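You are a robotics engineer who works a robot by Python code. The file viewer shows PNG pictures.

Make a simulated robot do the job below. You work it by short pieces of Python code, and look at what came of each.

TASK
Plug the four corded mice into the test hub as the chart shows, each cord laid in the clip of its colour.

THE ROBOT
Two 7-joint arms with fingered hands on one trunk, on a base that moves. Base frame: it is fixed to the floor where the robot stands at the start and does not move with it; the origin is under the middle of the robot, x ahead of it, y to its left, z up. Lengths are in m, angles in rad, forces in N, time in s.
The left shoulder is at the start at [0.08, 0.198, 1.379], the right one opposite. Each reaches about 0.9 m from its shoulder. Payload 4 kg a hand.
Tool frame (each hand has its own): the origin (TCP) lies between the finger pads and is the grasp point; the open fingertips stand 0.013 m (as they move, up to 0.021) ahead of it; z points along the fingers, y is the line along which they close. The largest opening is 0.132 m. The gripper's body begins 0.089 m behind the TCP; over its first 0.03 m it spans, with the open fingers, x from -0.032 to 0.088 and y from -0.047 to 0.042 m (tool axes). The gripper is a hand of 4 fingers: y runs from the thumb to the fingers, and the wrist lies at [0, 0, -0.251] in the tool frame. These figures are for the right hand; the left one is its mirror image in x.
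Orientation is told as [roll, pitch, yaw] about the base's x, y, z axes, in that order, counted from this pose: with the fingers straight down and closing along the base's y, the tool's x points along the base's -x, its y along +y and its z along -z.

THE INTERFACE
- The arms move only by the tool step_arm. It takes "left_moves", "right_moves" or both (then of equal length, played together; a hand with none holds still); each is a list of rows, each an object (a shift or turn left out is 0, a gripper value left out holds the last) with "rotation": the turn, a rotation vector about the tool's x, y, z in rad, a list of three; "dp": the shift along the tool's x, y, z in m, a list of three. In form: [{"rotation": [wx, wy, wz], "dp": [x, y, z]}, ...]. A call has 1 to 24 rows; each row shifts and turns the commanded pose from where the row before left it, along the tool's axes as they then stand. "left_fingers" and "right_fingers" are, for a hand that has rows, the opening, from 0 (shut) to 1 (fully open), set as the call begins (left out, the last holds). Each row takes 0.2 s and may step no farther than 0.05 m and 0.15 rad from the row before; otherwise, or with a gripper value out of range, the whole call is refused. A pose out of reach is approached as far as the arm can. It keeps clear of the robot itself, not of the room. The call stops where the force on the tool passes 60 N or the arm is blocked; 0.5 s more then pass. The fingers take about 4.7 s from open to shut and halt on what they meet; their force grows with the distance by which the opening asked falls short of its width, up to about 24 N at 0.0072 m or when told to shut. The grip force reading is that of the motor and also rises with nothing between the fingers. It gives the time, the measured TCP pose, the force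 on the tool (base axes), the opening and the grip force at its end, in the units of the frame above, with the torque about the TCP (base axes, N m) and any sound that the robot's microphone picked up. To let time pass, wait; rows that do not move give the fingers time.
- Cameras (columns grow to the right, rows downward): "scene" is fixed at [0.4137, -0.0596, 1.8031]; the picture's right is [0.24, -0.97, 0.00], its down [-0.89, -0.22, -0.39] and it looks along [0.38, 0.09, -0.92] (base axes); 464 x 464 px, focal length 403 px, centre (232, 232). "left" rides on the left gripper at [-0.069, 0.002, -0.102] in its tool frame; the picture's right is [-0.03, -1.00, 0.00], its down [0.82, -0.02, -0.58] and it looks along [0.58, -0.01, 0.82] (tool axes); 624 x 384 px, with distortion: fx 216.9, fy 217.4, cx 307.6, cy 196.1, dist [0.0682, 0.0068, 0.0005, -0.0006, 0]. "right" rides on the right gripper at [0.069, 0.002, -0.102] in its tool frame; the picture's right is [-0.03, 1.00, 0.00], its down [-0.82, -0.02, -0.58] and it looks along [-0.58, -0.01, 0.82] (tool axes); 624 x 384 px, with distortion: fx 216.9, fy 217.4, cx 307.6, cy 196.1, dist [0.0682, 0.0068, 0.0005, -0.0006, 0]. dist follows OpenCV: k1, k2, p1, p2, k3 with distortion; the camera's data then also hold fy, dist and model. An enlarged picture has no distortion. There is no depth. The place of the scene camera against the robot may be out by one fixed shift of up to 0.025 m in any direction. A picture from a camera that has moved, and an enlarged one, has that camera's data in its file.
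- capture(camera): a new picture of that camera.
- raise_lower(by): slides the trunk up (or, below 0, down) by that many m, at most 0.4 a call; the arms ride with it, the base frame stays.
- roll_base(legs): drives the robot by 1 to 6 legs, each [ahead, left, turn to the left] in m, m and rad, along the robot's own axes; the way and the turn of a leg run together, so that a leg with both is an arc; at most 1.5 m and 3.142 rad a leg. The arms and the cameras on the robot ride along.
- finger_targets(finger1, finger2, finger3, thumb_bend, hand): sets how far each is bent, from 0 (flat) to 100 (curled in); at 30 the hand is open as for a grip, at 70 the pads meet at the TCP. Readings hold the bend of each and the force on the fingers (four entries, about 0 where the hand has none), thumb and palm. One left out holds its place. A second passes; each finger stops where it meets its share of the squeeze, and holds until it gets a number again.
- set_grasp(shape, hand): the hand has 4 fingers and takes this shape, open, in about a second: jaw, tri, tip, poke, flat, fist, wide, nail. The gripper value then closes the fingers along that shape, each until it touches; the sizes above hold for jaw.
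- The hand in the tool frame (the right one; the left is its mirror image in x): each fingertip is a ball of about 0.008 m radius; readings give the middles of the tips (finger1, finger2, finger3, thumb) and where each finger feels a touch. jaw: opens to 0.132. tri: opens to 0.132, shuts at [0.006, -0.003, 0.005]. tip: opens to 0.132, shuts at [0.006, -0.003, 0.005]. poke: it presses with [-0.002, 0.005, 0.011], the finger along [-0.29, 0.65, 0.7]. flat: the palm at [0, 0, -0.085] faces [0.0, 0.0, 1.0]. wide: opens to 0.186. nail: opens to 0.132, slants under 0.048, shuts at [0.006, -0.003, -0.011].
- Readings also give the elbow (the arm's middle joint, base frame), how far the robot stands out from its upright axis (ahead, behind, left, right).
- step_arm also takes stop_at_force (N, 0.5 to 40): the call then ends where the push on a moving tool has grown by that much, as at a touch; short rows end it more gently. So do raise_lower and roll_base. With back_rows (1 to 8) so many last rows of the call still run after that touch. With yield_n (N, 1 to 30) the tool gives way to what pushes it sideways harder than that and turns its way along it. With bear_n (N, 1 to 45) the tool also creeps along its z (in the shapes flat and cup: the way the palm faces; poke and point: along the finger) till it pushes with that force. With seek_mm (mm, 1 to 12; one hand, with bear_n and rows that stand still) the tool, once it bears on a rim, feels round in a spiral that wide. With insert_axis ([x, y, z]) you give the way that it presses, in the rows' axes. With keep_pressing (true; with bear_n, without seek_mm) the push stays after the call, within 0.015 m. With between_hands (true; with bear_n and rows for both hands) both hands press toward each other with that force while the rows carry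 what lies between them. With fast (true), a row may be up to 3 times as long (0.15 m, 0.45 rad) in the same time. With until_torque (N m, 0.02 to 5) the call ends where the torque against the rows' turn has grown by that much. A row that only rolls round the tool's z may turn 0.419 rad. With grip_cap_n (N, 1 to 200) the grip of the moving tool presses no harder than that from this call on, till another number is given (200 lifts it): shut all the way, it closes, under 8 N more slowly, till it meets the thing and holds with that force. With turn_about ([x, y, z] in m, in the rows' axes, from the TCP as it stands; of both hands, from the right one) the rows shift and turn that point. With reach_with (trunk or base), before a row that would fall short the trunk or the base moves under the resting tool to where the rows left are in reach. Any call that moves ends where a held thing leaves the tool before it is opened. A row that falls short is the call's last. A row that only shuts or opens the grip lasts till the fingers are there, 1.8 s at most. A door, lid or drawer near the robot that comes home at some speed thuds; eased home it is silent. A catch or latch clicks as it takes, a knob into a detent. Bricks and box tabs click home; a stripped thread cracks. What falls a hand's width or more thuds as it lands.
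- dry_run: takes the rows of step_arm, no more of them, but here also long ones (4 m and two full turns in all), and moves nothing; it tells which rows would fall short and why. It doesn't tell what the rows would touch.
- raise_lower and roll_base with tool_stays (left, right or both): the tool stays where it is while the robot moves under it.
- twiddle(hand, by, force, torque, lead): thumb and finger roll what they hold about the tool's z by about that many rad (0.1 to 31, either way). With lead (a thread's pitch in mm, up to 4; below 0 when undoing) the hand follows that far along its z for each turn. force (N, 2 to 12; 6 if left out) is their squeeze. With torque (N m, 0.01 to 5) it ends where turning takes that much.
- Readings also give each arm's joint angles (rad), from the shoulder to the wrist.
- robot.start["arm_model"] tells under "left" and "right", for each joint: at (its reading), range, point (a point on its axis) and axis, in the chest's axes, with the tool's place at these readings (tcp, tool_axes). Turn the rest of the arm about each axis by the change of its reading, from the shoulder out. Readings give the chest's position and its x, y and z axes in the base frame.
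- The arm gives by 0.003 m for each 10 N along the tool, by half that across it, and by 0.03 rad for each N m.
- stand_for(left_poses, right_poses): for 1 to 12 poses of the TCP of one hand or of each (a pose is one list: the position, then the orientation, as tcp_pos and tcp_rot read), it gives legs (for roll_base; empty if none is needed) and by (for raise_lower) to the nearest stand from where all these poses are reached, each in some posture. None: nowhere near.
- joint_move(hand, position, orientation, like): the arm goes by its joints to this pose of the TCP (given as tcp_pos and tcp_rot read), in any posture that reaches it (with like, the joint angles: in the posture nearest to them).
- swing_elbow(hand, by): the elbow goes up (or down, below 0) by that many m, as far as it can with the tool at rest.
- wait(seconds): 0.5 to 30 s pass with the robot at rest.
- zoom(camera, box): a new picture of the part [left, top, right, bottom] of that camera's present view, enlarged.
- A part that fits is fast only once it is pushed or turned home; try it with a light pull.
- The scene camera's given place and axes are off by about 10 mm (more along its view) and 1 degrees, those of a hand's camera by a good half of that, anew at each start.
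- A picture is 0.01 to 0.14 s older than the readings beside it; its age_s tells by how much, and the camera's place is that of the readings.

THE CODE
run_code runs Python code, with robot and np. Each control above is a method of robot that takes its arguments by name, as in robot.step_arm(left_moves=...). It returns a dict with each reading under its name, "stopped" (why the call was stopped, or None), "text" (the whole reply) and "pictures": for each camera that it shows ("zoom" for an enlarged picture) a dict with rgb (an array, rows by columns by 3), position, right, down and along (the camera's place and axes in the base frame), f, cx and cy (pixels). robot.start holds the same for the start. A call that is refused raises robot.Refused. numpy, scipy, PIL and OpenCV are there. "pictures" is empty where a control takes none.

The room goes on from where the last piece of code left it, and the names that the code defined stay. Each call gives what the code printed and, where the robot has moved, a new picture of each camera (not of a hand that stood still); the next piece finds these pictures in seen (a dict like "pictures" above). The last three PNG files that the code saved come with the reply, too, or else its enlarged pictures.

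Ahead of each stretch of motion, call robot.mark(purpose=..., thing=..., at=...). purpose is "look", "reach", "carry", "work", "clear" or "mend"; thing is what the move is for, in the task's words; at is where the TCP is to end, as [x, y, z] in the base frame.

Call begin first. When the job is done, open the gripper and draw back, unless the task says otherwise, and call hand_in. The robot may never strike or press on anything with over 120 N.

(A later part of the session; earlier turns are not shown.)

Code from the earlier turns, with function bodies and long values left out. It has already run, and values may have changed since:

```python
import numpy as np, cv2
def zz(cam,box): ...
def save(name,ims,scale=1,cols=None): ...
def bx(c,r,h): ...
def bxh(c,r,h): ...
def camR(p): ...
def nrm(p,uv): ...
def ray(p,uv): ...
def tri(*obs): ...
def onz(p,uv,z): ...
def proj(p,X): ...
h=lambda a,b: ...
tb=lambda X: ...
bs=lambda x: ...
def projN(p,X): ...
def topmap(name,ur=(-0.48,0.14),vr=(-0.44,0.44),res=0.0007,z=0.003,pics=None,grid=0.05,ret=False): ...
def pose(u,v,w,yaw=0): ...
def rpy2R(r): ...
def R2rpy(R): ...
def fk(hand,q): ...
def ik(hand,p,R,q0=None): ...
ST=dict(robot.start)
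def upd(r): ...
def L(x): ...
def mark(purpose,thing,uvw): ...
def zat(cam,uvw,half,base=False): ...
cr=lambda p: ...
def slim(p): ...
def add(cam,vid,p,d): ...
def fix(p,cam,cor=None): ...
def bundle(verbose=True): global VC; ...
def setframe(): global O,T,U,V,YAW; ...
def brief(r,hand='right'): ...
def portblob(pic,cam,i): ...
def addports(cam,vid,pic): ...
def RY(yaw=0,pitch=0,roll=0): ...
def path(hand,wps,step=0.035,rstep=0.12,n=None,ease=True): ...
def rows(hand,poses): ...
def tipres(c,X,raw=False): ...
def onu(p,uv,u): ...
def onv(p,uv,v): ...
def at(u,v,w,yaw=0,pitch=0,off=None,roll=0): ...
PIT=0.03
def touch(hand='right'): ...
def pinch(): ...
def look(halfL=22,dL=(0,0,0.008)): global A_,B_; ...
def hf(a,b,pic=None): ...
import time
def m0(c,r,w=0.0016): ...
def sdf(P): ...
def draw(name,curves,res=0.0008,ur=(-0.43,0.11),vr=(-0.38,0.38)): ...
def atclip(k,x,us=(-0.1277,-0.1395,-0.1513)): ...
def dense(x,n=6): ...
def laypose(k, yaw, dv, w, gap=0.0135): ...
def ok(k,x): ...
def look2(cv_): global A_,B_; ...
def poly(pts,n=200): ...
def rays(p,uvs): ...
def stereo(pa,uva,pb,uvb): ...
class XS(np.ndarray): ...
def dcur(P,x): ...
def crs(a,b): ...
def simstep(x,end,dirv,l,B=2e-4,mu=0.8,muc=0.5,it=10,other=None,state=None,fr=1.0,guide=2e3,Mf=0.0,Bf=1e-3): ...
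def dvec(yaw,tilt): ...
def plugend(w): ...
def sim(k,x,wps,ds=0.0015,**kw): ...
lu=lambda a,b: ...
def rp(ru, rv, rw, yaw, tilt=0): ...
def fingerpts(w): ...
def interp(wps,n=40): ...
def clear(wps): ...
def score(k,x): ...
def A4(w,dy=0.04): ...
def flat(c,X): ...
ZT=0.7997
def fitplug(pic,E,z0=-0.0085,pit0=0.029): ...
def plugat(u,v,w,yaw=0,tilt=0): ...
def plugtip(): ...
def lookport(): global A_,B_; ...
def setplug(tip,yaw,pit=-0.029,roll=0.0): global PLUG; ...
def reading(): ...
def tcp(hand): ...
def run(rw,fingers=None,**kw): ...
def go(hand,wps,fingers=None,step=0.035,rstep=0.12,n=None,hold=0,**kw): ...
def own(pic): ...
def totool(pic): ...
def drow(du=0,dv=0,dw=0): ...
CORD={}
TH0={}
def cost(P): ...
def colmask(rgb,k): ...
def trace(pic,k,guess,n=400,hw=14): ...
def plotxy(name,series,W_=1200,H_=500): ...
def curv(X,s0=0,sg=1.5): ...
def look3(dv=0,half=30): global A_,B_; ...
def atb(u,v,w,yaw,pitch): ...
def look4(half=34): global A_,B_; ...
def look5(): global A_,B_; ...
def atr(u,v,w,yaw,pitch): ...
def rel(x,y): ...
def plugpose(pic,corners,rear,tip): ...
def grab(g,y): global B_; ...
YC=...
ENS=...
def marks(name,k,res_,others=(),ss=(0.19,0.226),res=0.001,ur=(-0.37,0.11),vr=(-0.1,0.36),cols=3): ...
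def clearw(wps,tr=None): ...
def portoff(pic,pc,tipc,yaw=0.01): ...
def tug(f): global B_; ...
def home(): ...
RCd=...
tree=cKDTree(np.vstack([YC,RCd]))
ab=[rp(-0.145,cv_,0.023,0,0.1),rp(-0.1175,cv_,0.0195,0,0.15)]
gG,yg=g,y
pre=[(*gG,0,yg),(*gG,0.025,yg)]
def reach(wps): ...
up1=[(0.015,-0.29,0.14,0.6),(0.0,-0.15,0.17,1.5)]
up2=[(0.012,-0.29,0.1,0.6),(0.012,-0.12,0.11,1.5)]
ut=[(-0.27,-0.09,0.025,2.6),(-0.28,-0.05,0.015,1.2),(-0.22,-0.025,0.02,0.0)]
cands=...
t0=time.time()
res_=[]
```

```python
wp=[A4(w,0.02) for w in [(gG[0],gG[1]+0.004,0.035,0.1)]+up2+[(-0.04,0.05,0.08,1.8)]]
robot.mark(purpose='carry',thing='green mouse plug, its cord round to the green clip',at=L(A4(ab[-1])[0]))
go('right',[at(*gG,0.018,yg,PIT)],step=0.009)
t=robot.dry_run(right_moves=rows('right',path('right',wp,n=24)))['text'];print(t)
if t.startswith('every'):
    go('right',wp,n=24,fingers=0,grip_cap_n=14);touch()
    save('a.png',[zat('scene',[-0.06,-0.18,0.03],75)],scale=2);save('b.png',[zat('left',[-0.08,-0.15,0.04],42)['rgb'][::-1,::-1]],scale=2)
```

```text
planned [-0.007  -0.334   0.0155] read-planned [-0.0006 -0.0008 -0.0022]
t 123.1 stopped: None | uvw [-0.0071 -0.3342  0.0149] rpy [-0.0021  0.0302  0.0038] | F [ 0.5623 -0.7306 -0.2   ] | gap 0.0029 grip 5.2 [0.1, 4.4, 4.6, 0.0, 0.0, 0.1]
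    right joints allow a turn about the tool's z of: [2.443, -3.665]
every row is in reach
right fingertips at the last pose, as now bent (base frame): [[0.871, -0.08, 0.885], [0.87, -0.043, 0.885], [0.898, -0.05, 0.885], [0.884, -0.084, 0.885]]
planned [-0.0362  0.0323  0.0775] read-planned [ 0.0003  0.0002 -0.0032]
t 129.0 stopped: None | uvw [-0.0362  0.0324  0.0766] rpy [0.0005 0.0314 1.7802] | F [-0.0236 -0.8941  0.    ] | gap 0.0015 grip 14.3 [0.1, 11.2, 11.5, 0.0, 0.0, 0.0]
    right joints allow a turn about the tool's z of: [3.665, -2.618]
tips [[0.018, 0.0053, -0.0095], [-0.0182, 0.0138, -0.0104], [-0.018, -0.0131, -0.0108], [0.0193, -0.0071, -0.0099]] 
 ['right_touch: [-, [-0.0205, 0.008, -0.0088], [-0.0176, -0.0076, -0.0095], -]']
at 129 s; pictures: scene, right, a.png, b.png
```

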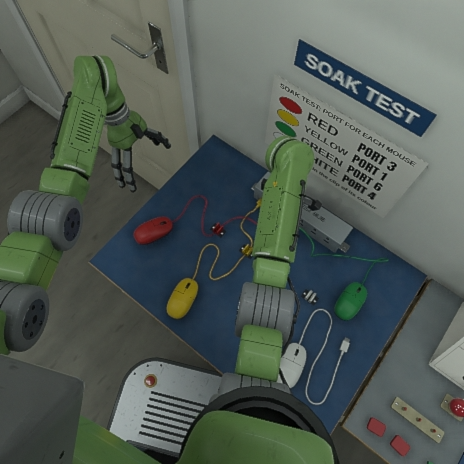

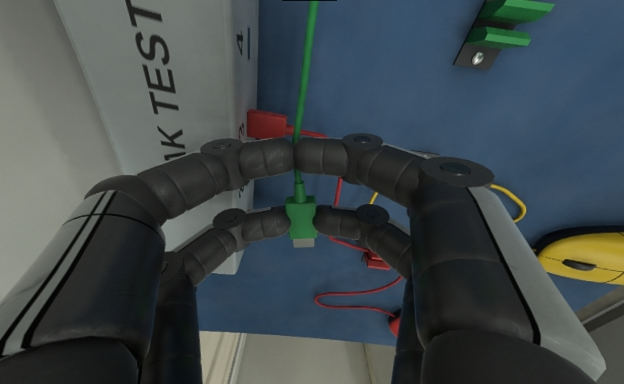

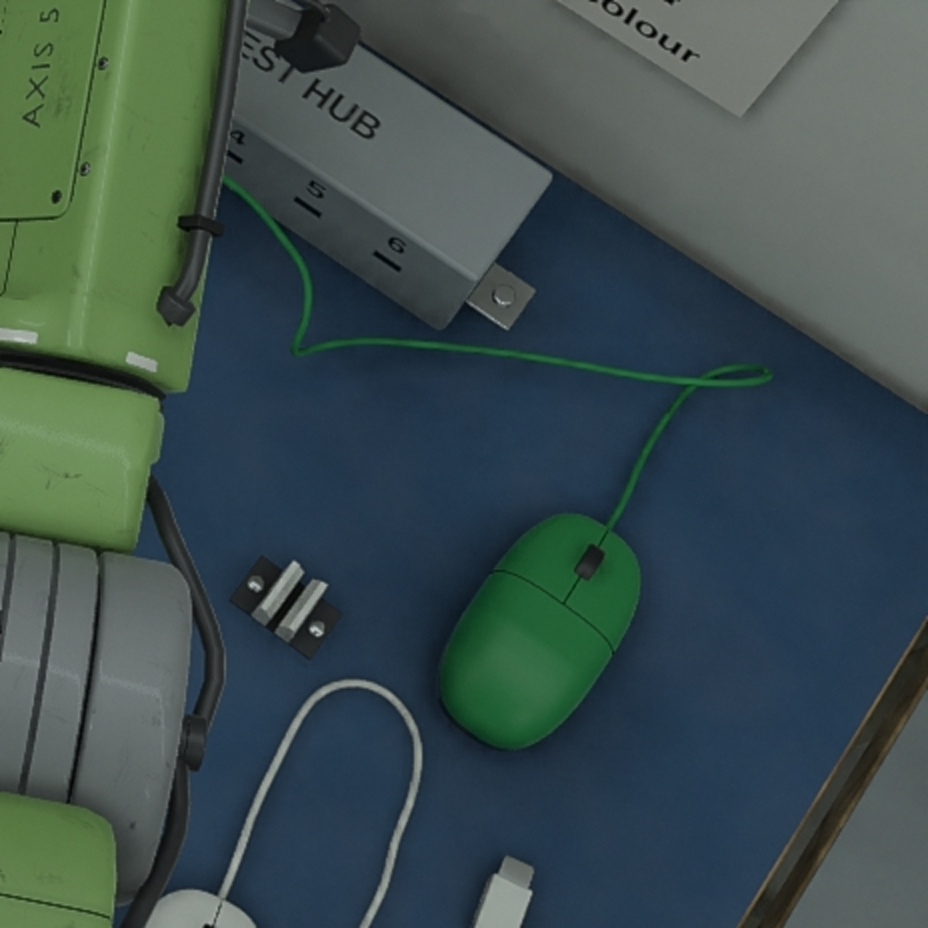

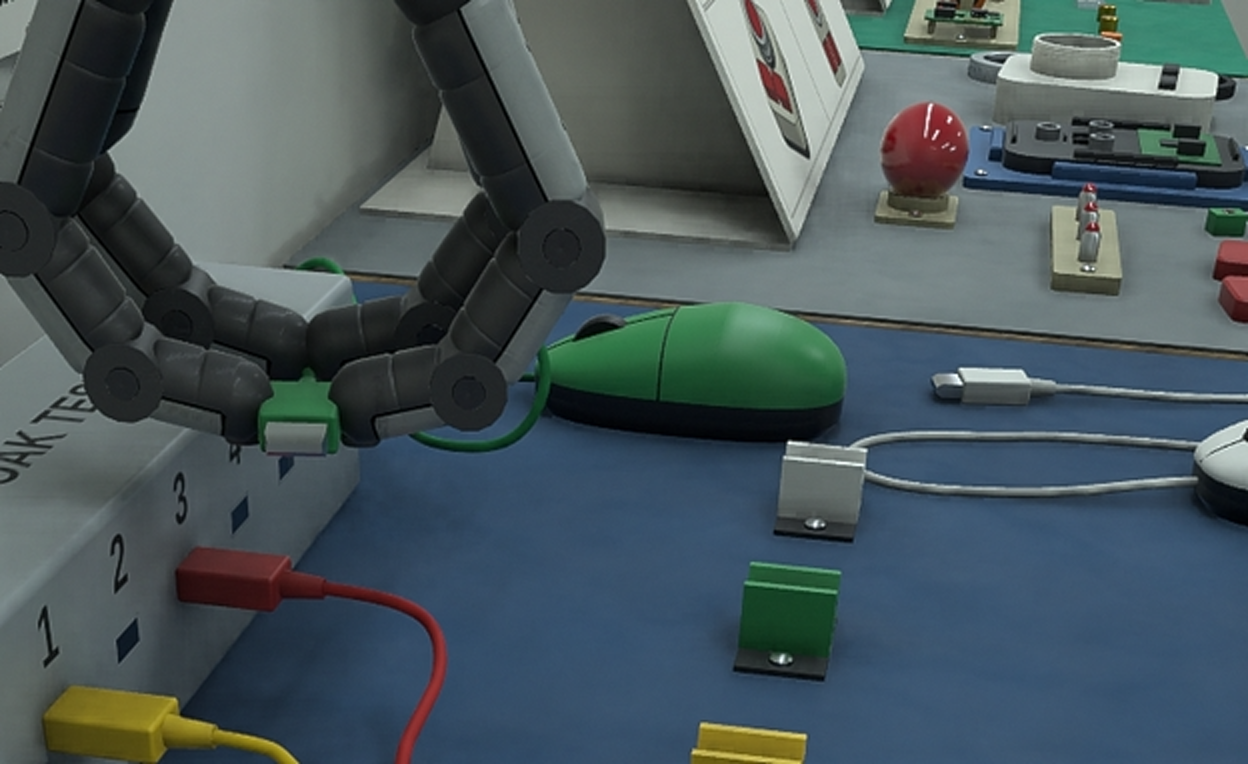

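```python
import inspect
S_=zat('scene',[-0.1,-0.12,0.02],85);Lp=zat('left',[-0.05,-0.15,0.03],55);Rp_=robot.capture(camera='right')['pictures']['right']
save('a.png',[S_],scale=2);save('b.png',[Lp['rgb'][::-1,::-1]],scale=2);save('c.png',[Rp_],scale=2)
```

```text
at 129 s; pictures: a.png, b.png, c.png
```

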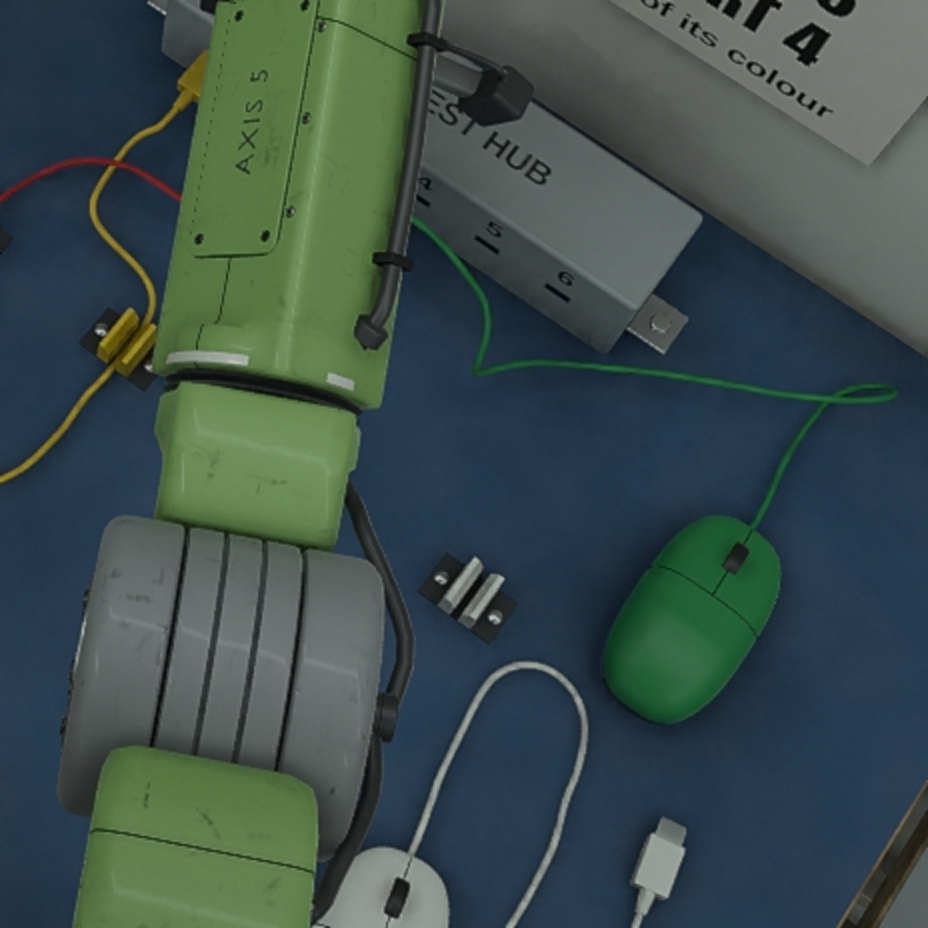

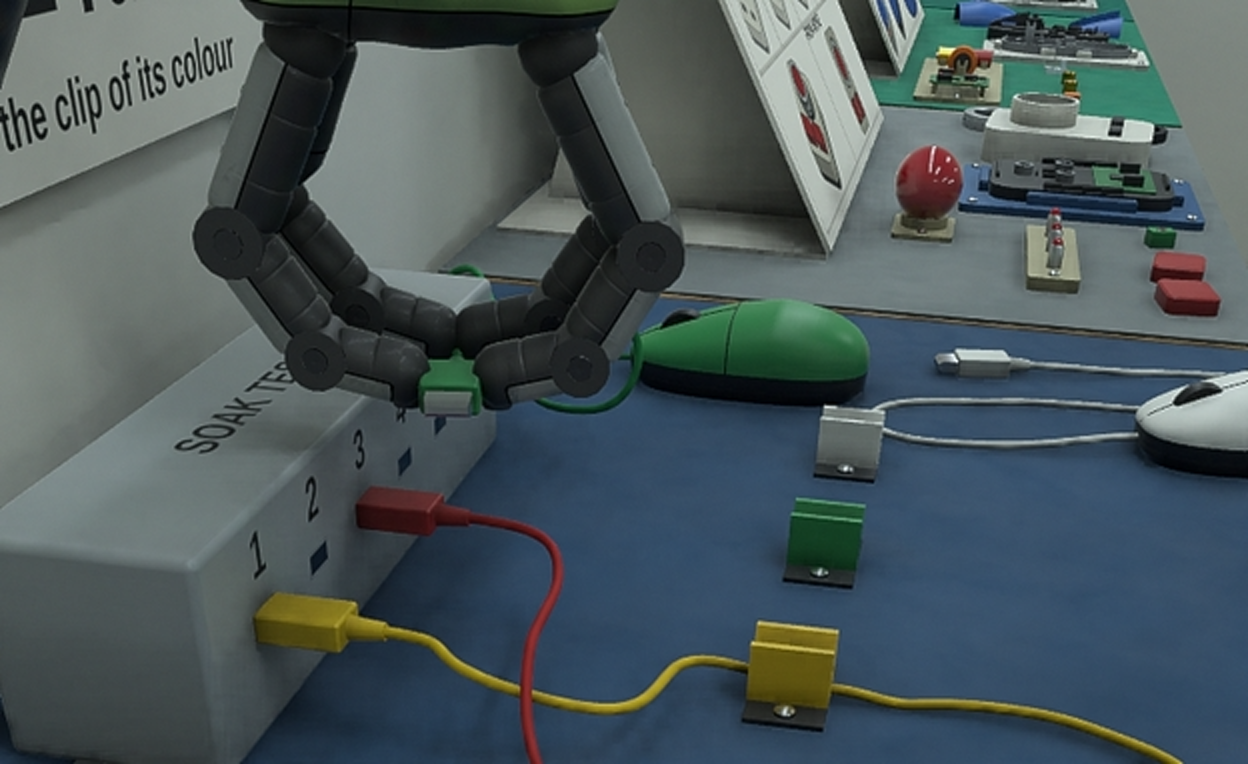

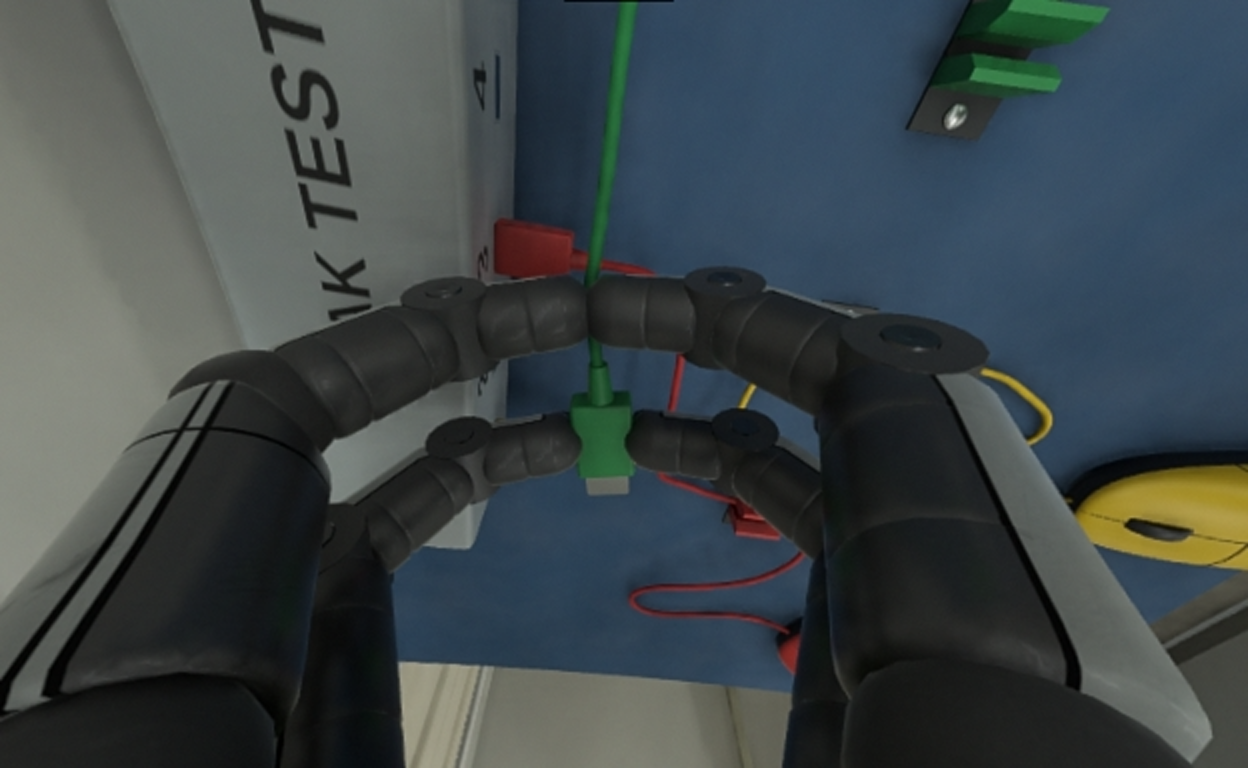

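```python
S2=zat('scene',[0.03,-0.24,0.03],30);L2=zat('left',[0.02,-0.24,0.04],22)
save('a.png',[S2],scale=2);save('b.png',[L2['rgb'][::-1,::-1]],scale=2)
import time
qs=fix(S_,'scene');ql=fix(Lp,'left')
pts=[(752,525),(765,500),(785,455),(805,425),(825,402),(845,390),(865,386),(885,388),(895,393),(880,399),(860,401),(830,400),(780,394),(720,382),(660,373),(600,368),(540,364),(500,368),(477,372),(485,345),(489,315),(478,285),(450,250),(415,220)]
for w in (0.002,0.02,0.04):
    print(w,np.array([tb(onz(qs,h(*p),ZT+w))[:2] for p in pts]).round(3).tolist())
```

```text
0.002 [[-0.027, -0.235], [-0.013, -0.233], [0.012, -0.229], [0.031, -0.229], [0.047, -0.231], [0.059, -0.235], [0.067, -0.242], [0.072, -0.25], [0.072, -0.255], [0.065, -0.251], [0.058, -0.244], [0.05, -0.232], [0.037, -0.212], [0.025, -0.186], [0.011, -0.16], [-0.005, -0.136], [-0.022, -0.112], [-0.035, -0.098], [-0.044, -0.091], [-0.03, -0.086], [-0.016, -0.079], [-0.006, -0.066], [0.001, -0.044], [0.004, -0.022]]
0.02 [[-0.035, -0.233], [-0.021, -0.232], [0.003, -0.228], [0.022, -0.228], [0.038, -0.229], [0.049, -0.234], [0.057, -0.24], [0.062, -0.248], [0.063, -0.253], [0.056, -0.249], [0.049, -0.242], [0.04, -0.231], [0.028, -0.21], [0.016, -0.185], [0.002, -0.16], [-0.014, -0.136], [-0.03, -0.113], [-0.043, -0.099], [-0.052, -0.092], [-0.038, -0.087], [-0.024, -0.08], [-0.014, -0.067], [-0.007, -0.046], [-0.005, -0.024]]
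0.04 [[-0.044, -0.231], [-0.03, -0.23], [-0.006, -0.226], [0.012, -0.226], [0.028, -0.228], [0.039, -0.232], [0.046, -0.238], [0.051, -0.246], [0.052, -0.251], [0.045, -0.247], [0.038, -0.24], [0.03, -0.229], [0.018, -0.209], [0.006, -0.184], [-0.008, -0.16], [-0.023, -0.137], [-0.039, -0.114], [-0.052, -0.1], [-0.06, -0.093], [-0.047, -0.088], [-0.033, -0.081], [-0.023, -0.069], [-0.017, -0.048], [-0.014, -0.026]]
at 129 s; pictures: a.png, b.png
```

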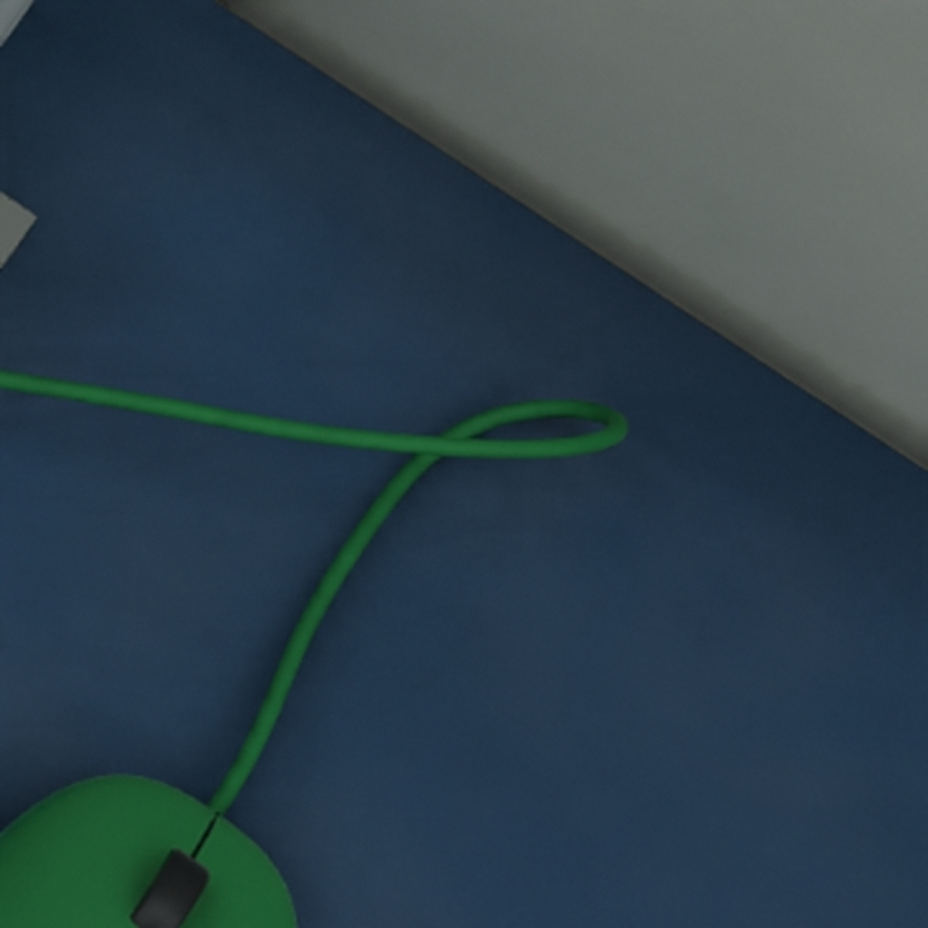

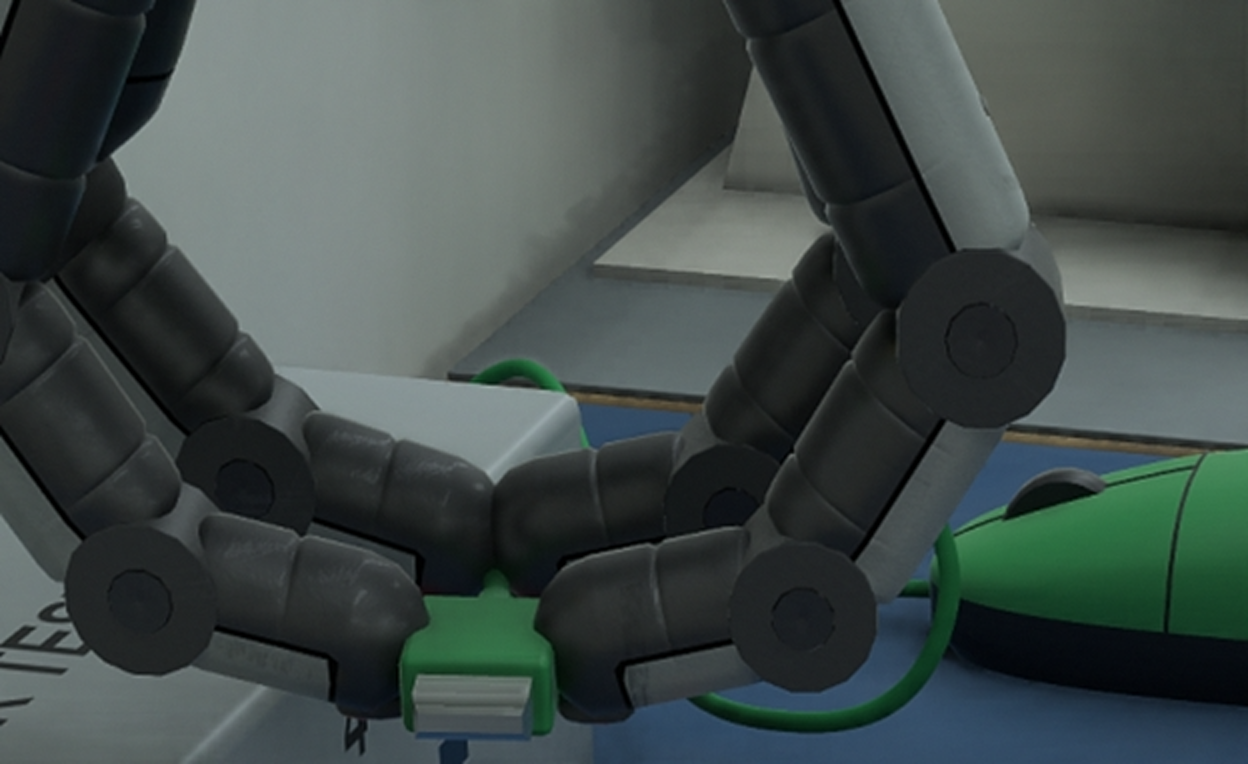

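```python
MF=np.array([-0.031,-0.235,0.01])
W1=[(-0.05,0.075,0.18,1.75,0.3),(-0.06,0.125,0.25,1.75,0.45)]
W2=[(-0.14,0.17,0.16,1.85,0.3),(-0.22,0.135,0.08,2.0,0.15)]
for w in W1+W2: print(np.linalg.norm(plugend(np.array(w))[0]-MF))
print(reach(W1+W2))
print(robot.dry_run(right_moves=rows('right',path('right',[A4(w,0.02) for w in W1+W2],0.025,0.1)))['text'])
print(ST['right_joint angles'],[j['range'] for j in robot.start['arm_model']['right']['joints']] if 'joints' in robot.start['arm_model']['right'] else robot.start['arm_model']['right'].keys())
```

```text
0.33597144481503977
0.4149974143748858
0.42615023864942864
0.4019452095235094
[0.0, 0.0, 0.0, 0.0]
every row is in reach
right fingertips at the last pose, as now bent (base frame): [[0.751, 0.07, 0.88], [0.743, 0.106, 0.886], [0.77, 0.105, 0.886], [0.763, 0.069, 0.88]]
[-0.042, 0.248, 0.766, 0.761, 2.313, 2.229, -0.534] dict_keys(['at', 'range', 'point', 'axis', 'slides', 'tcp', 'tool_axes'])
at 129 s; pictures: scene
```

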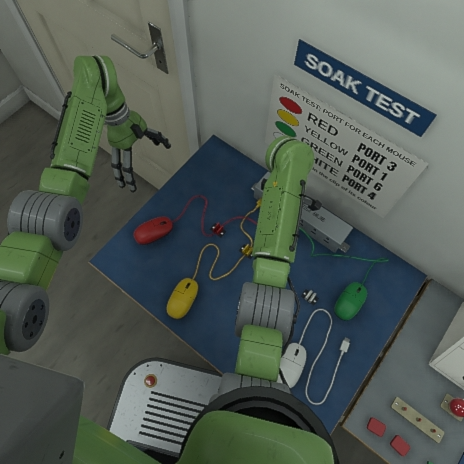

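```python
ps=[A4(w,0.02) for w in W1]
robot.mark(purpose='carry',thing='green mouse plug and cord',at=L(ps[-1][0]))
r=go('right',ps,step=0.018,rstep=0.08)
S_=zat('scene',[-0.07,-0.1,0.04],85);Lp=zat('left',[-0.05,-0.1,0.09],90)
save('a.png',[S_],scale=2);save('b.png',[Lp['rgb'][::-1,::-1]],scale=2)
```

```text
planned [-0.0576  0.11    0.2399] read-planned [-0.0001  0.0006 -0.0018]
t 131.9 stopped: None | uvw [-0.0576  0.1102  0.2394] rpy [-0.0001 -0.4196  1.7297] | F [ 0.5259 -0.4165  0.4   ] | gap 0.0012 grip 13.9 [0.0, 11.1, 11.5, 0.1, 0.0, 0.0]
    right joints allow a turn about the tool's z of: [3.665, -2.618]
at 132 s; pictures: scene, right, a.png, b.png
```

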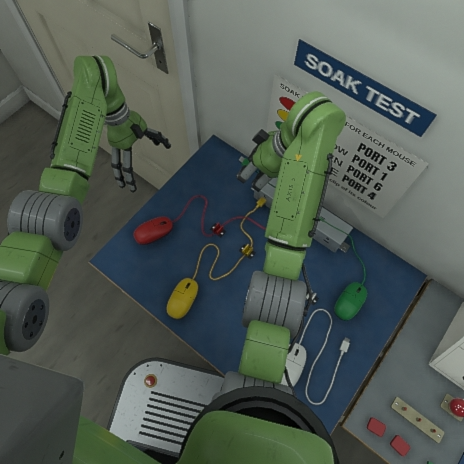

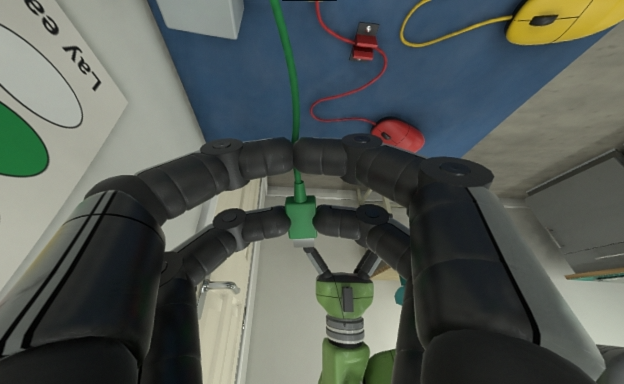

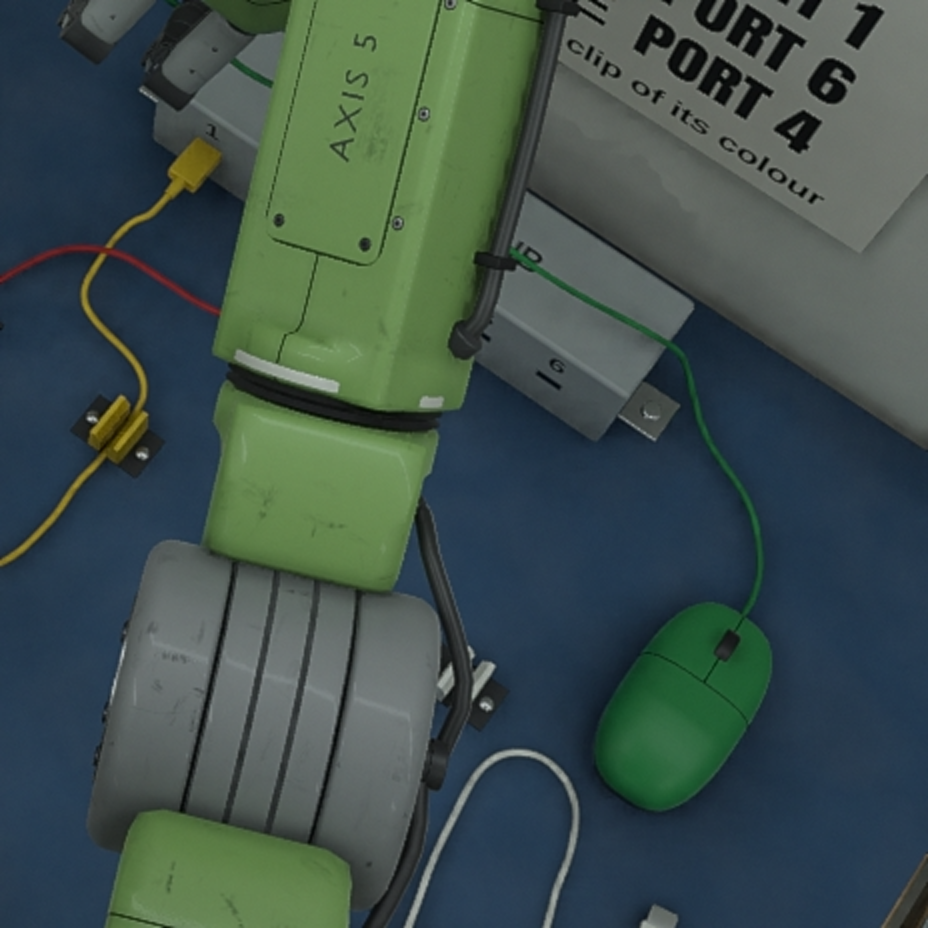

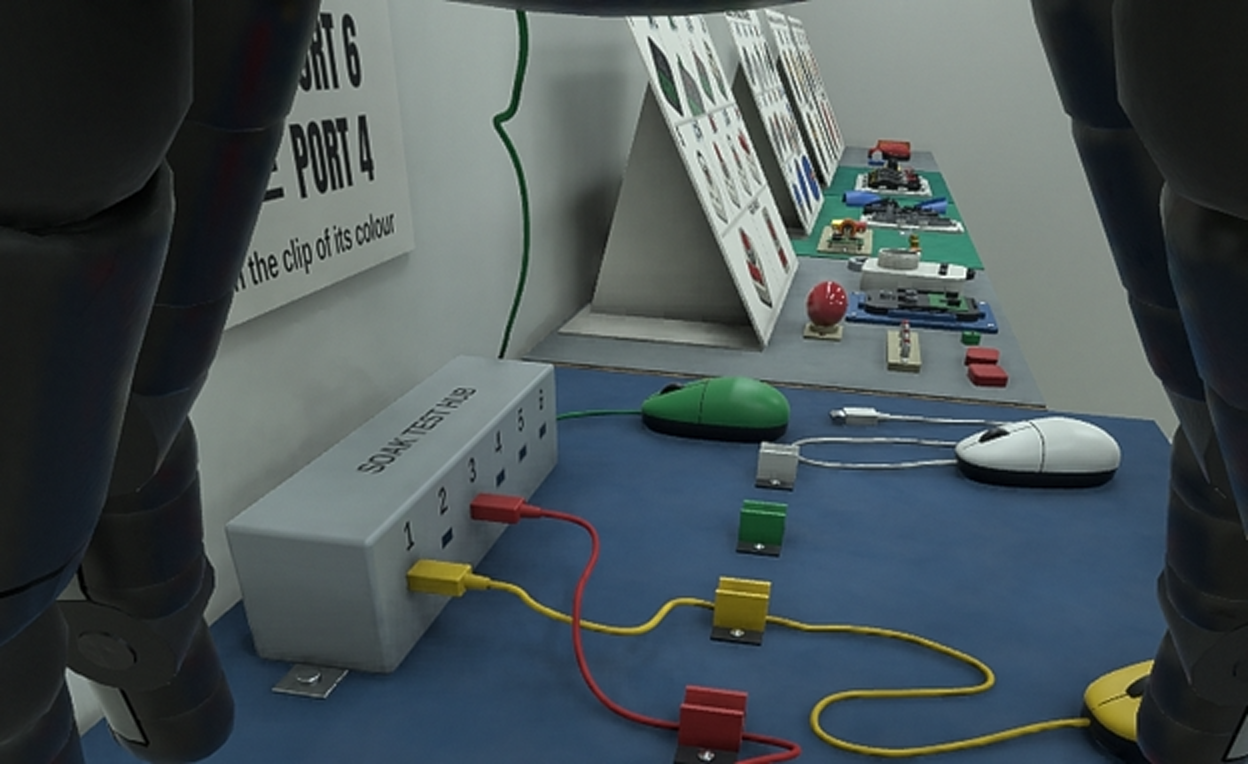

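```python
print(np.round(pre,3).tolist() if not isinstance(pre[0],tuple) else pre);print(up2);print(ab)
print(type(CORD), CORD['green'].shape)
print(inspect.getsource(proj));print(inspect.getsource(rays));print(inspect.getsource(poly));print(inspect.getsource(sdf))
import os;print(os.cpu_count())
try:
    import mujoco;print('mj')
except Exception as e: print(e)
try:
    import numba;print('nb')
except Exception as e: print(e)
```

```text
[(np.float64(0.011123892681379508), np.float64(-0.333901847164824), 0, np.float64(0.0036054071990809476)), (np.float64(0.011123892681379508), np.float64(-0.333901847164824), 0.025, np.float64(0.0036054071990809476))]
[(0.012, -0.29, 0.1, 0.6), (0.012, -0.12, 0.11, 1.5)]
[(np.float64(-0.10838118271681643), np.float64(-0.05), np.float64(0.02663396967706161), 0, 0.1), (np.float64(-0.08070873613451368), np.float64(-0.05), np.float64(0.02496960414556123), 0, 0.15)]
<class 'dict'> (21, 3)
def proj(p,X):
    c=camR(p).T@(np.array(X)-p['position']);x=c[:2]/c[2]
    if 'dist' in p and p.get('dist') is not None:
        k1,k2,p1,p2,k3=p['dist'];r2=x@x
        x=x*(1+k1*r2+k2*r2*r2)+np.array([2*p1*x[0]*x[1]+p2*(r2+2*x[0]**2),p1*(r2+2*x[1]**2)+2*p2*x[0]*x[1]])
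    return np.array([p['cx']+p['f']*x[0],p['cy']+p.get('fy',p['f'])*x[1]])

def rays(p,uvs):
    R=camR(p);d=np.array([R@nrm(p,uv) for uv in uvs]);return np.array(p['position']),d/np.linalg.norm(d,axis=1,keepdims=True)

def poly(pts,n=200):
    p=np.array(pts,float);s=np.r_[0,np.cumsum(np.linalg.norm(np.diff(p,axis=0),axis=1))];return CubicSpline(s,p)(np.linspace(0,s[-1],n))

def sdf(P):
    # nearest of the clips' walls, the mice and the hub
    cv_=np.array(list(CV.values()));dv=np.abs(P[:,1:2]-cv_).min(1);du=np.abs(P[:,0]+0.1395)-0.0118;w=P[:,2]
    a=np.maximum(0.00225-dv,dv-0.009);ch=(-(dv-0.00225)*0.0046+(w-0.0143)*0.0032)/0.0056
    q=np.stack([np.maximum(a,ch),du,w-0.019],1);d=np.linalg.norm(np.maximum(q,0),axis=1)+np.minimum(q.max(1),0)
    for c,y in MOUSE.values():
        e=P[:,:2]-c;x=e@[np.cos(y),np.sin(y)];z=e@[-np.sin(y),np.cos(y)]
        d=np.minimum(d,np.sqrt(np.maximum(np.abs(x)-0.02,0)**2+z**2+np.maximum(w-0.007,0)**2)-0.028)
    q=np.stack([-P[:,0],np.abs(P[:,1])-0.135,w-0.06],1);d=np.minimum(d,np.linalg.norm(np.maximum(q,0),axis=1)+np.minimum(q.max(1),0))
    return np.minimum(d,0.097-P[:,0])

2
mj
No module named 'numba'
at 132 s; pictures: none, as the robot has not moved
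```

```python
TM=TH0['green']
hist=list(pre)+list(up2)+[(-0.04,0.05,0.08,1.8)]+W1
t0=time.time()
X0=[sim('green',CORD['green'],hist,guide=0,other=tree,**P)[-1] for P in ENS]
print(time.time()-t0)
def over(pic,cam,xs,flip=False):
    q=fix(pic,cam) if cam!='right' else own(pic);im=cv2.resize(np.ascontiguousarray(pic['rgb']).astype(np.uint8),None,fx=2,fy=2,interpolation=cv2.INTER_CUBIC)
    for x,c in zip(xs,[(255,0,255),(0,255,255),(255,128,0),(255,255,255),(255,0,0),(0,0,0)]):
        cv2.polylines(im,[np.array([2*proj(q,bs(p)) for p in np.array(x)],np.int32)],False,c,1,cv2.LINE_AA)
    return im[::-1,::-1] if flip else im
save('a.png',[over(S_,'scene',X0)]);save('b.png',[over(Lp,'left',X0,True)])
```

```text
5.781194686889648
at 132 s; pictures: a.png, b.png
```

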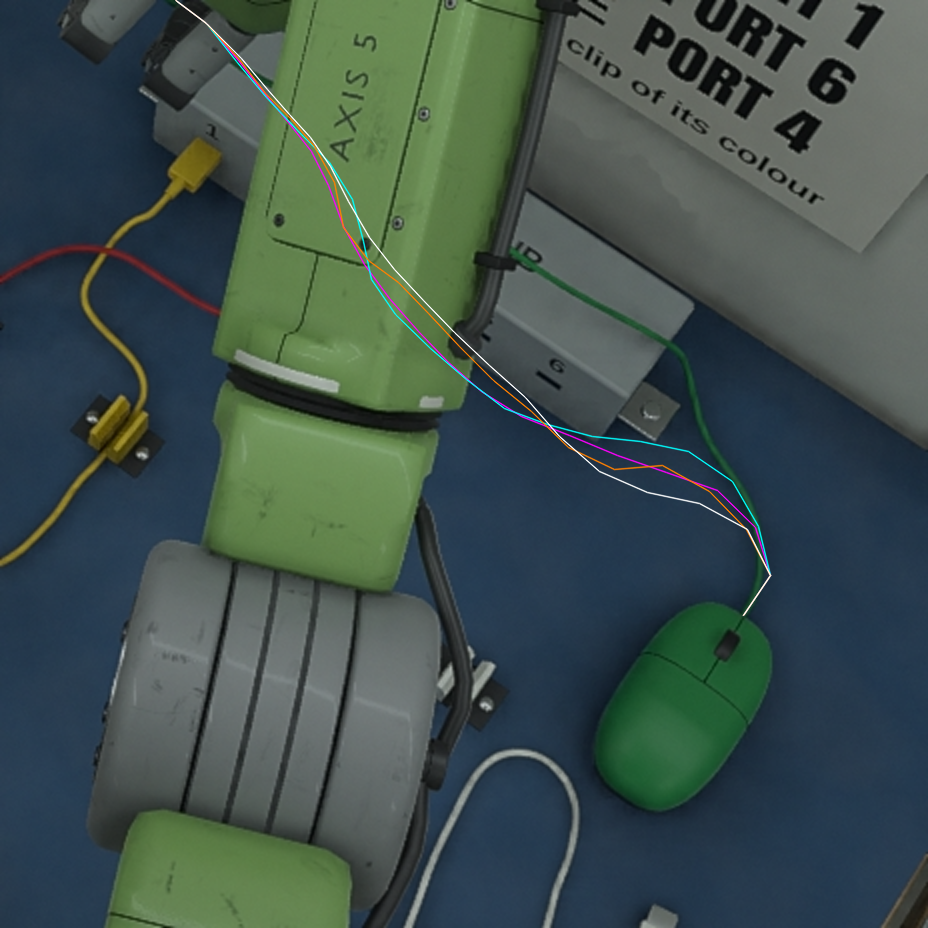

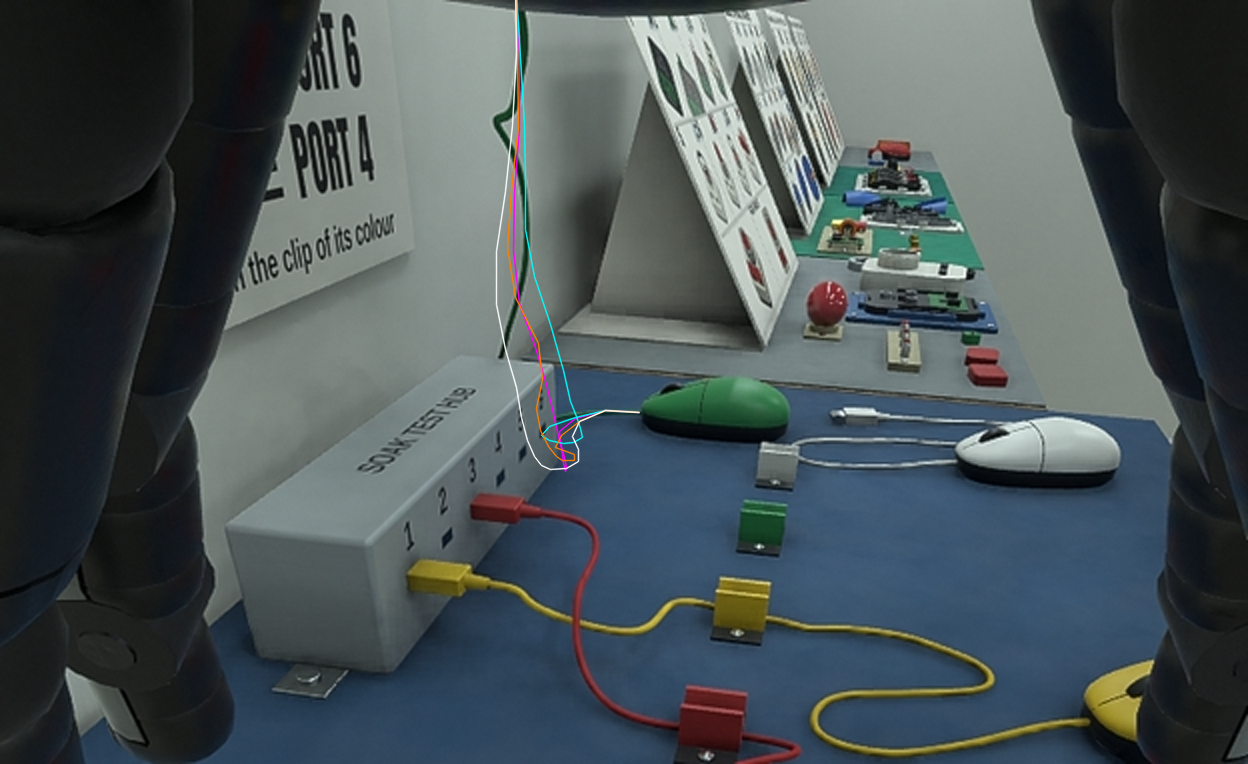

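```python
W2=[(-0.17,0.13,0.225,1.95,0.4),(-0.275,0.10,0.175,2.15,0.3),(-0.35,0.06,0.12,2.3,0.2)]
for w in W2: print(np.linalg.norm(plugend(np.array(w))[0]-MF),bs(w[:3]))
print(reach(W2))
print(robot.dry_run(right_moves=rows('right',path('right',[A4(w,0.02) for w in W2],0.025,0.1)))['text'])
print(robot.start['arm_model']['right']['range'],ST['right_joint angles'])
print([ (k,ST[k]) for k in ST if 'stands' in k or 'elbow' in k])
```

```text
0.4268973741264596 [0.7999 0.0807 1.0247]
0.4270144137567291 [0.692  0.0979 0.9747]
0.4290370024318716 [0.6072 0.0935 0.9197]
[0.0, 0.0, 0.0]
every row is in reach
right fingertips at the last pose, as now bent (base frame): [[0.612, 0.057, 0.919], [0.594, 0.089, 0.926], [0.62, 0.096, 0.926], [0.625, 0.059, 0.919]]
[[-1.8675, 1.8675], [-1.15192, 2.16421], [-0.45379, 1.65806], [0.03491, 2.56563], [-2.86234, 2.86234], [-2.86234, 2.86234], [-3.00197, 3.00197]] [0.01, 0.253, 0.991, 0.878, 2.532, 2.578, -0.578]
[('left_elbow', [0.6347, 0.3325, 1.1579]), ('right_elbow', [0.5812, -0.0827, 1.1388]), ('stands out', [0.714, 0.275, 0.293, 0.275])]
at 132 s; pictures: scene
```

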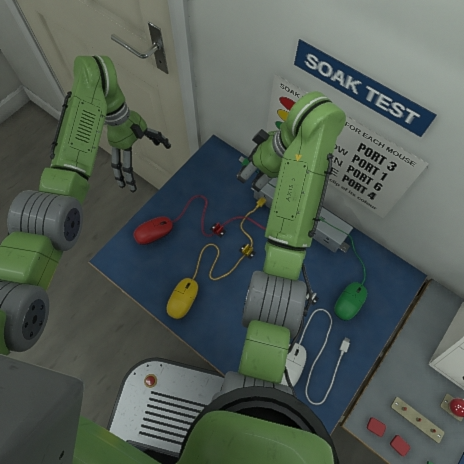

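```python
ps=[A4(w,0.02) for w in W2]
robot.mark(purpose='carry',thing='green mouse plug and cord',at=L(ps[-1][0]))
r=go('right',ps,step=0.02,rstep=0.08)
S_=zat('scene',[-0.14,-0.1,0.04],85);Lp=zat('left',[-0.15,-0.1,0.06],100)
save('a.png',[S_],scale=2);save('b.png',[Lp['rgb'][::-1,::-1]],scale=2)
```

```text
planned [-0.3388  0.0469  0.114 ] read-planned [ 0.0001 -0.0002 -0.0016]
t 136.1 stopped: None | uvw [-0.3387  0.0469  0.1135] rpy [ 0.0014 -0.1689  2.2789] | F [ 0.7553 -0.1989  0.4   ] | gap 0.0011 grip 13.6 [0.0, 11.1, 11.4, 0.0, 0.1, 0.0]
    right joints allow a turn about the tool's z of: [4.014, -2.269]
at 136 s; pictures: scene, right, a.png, b.png
```

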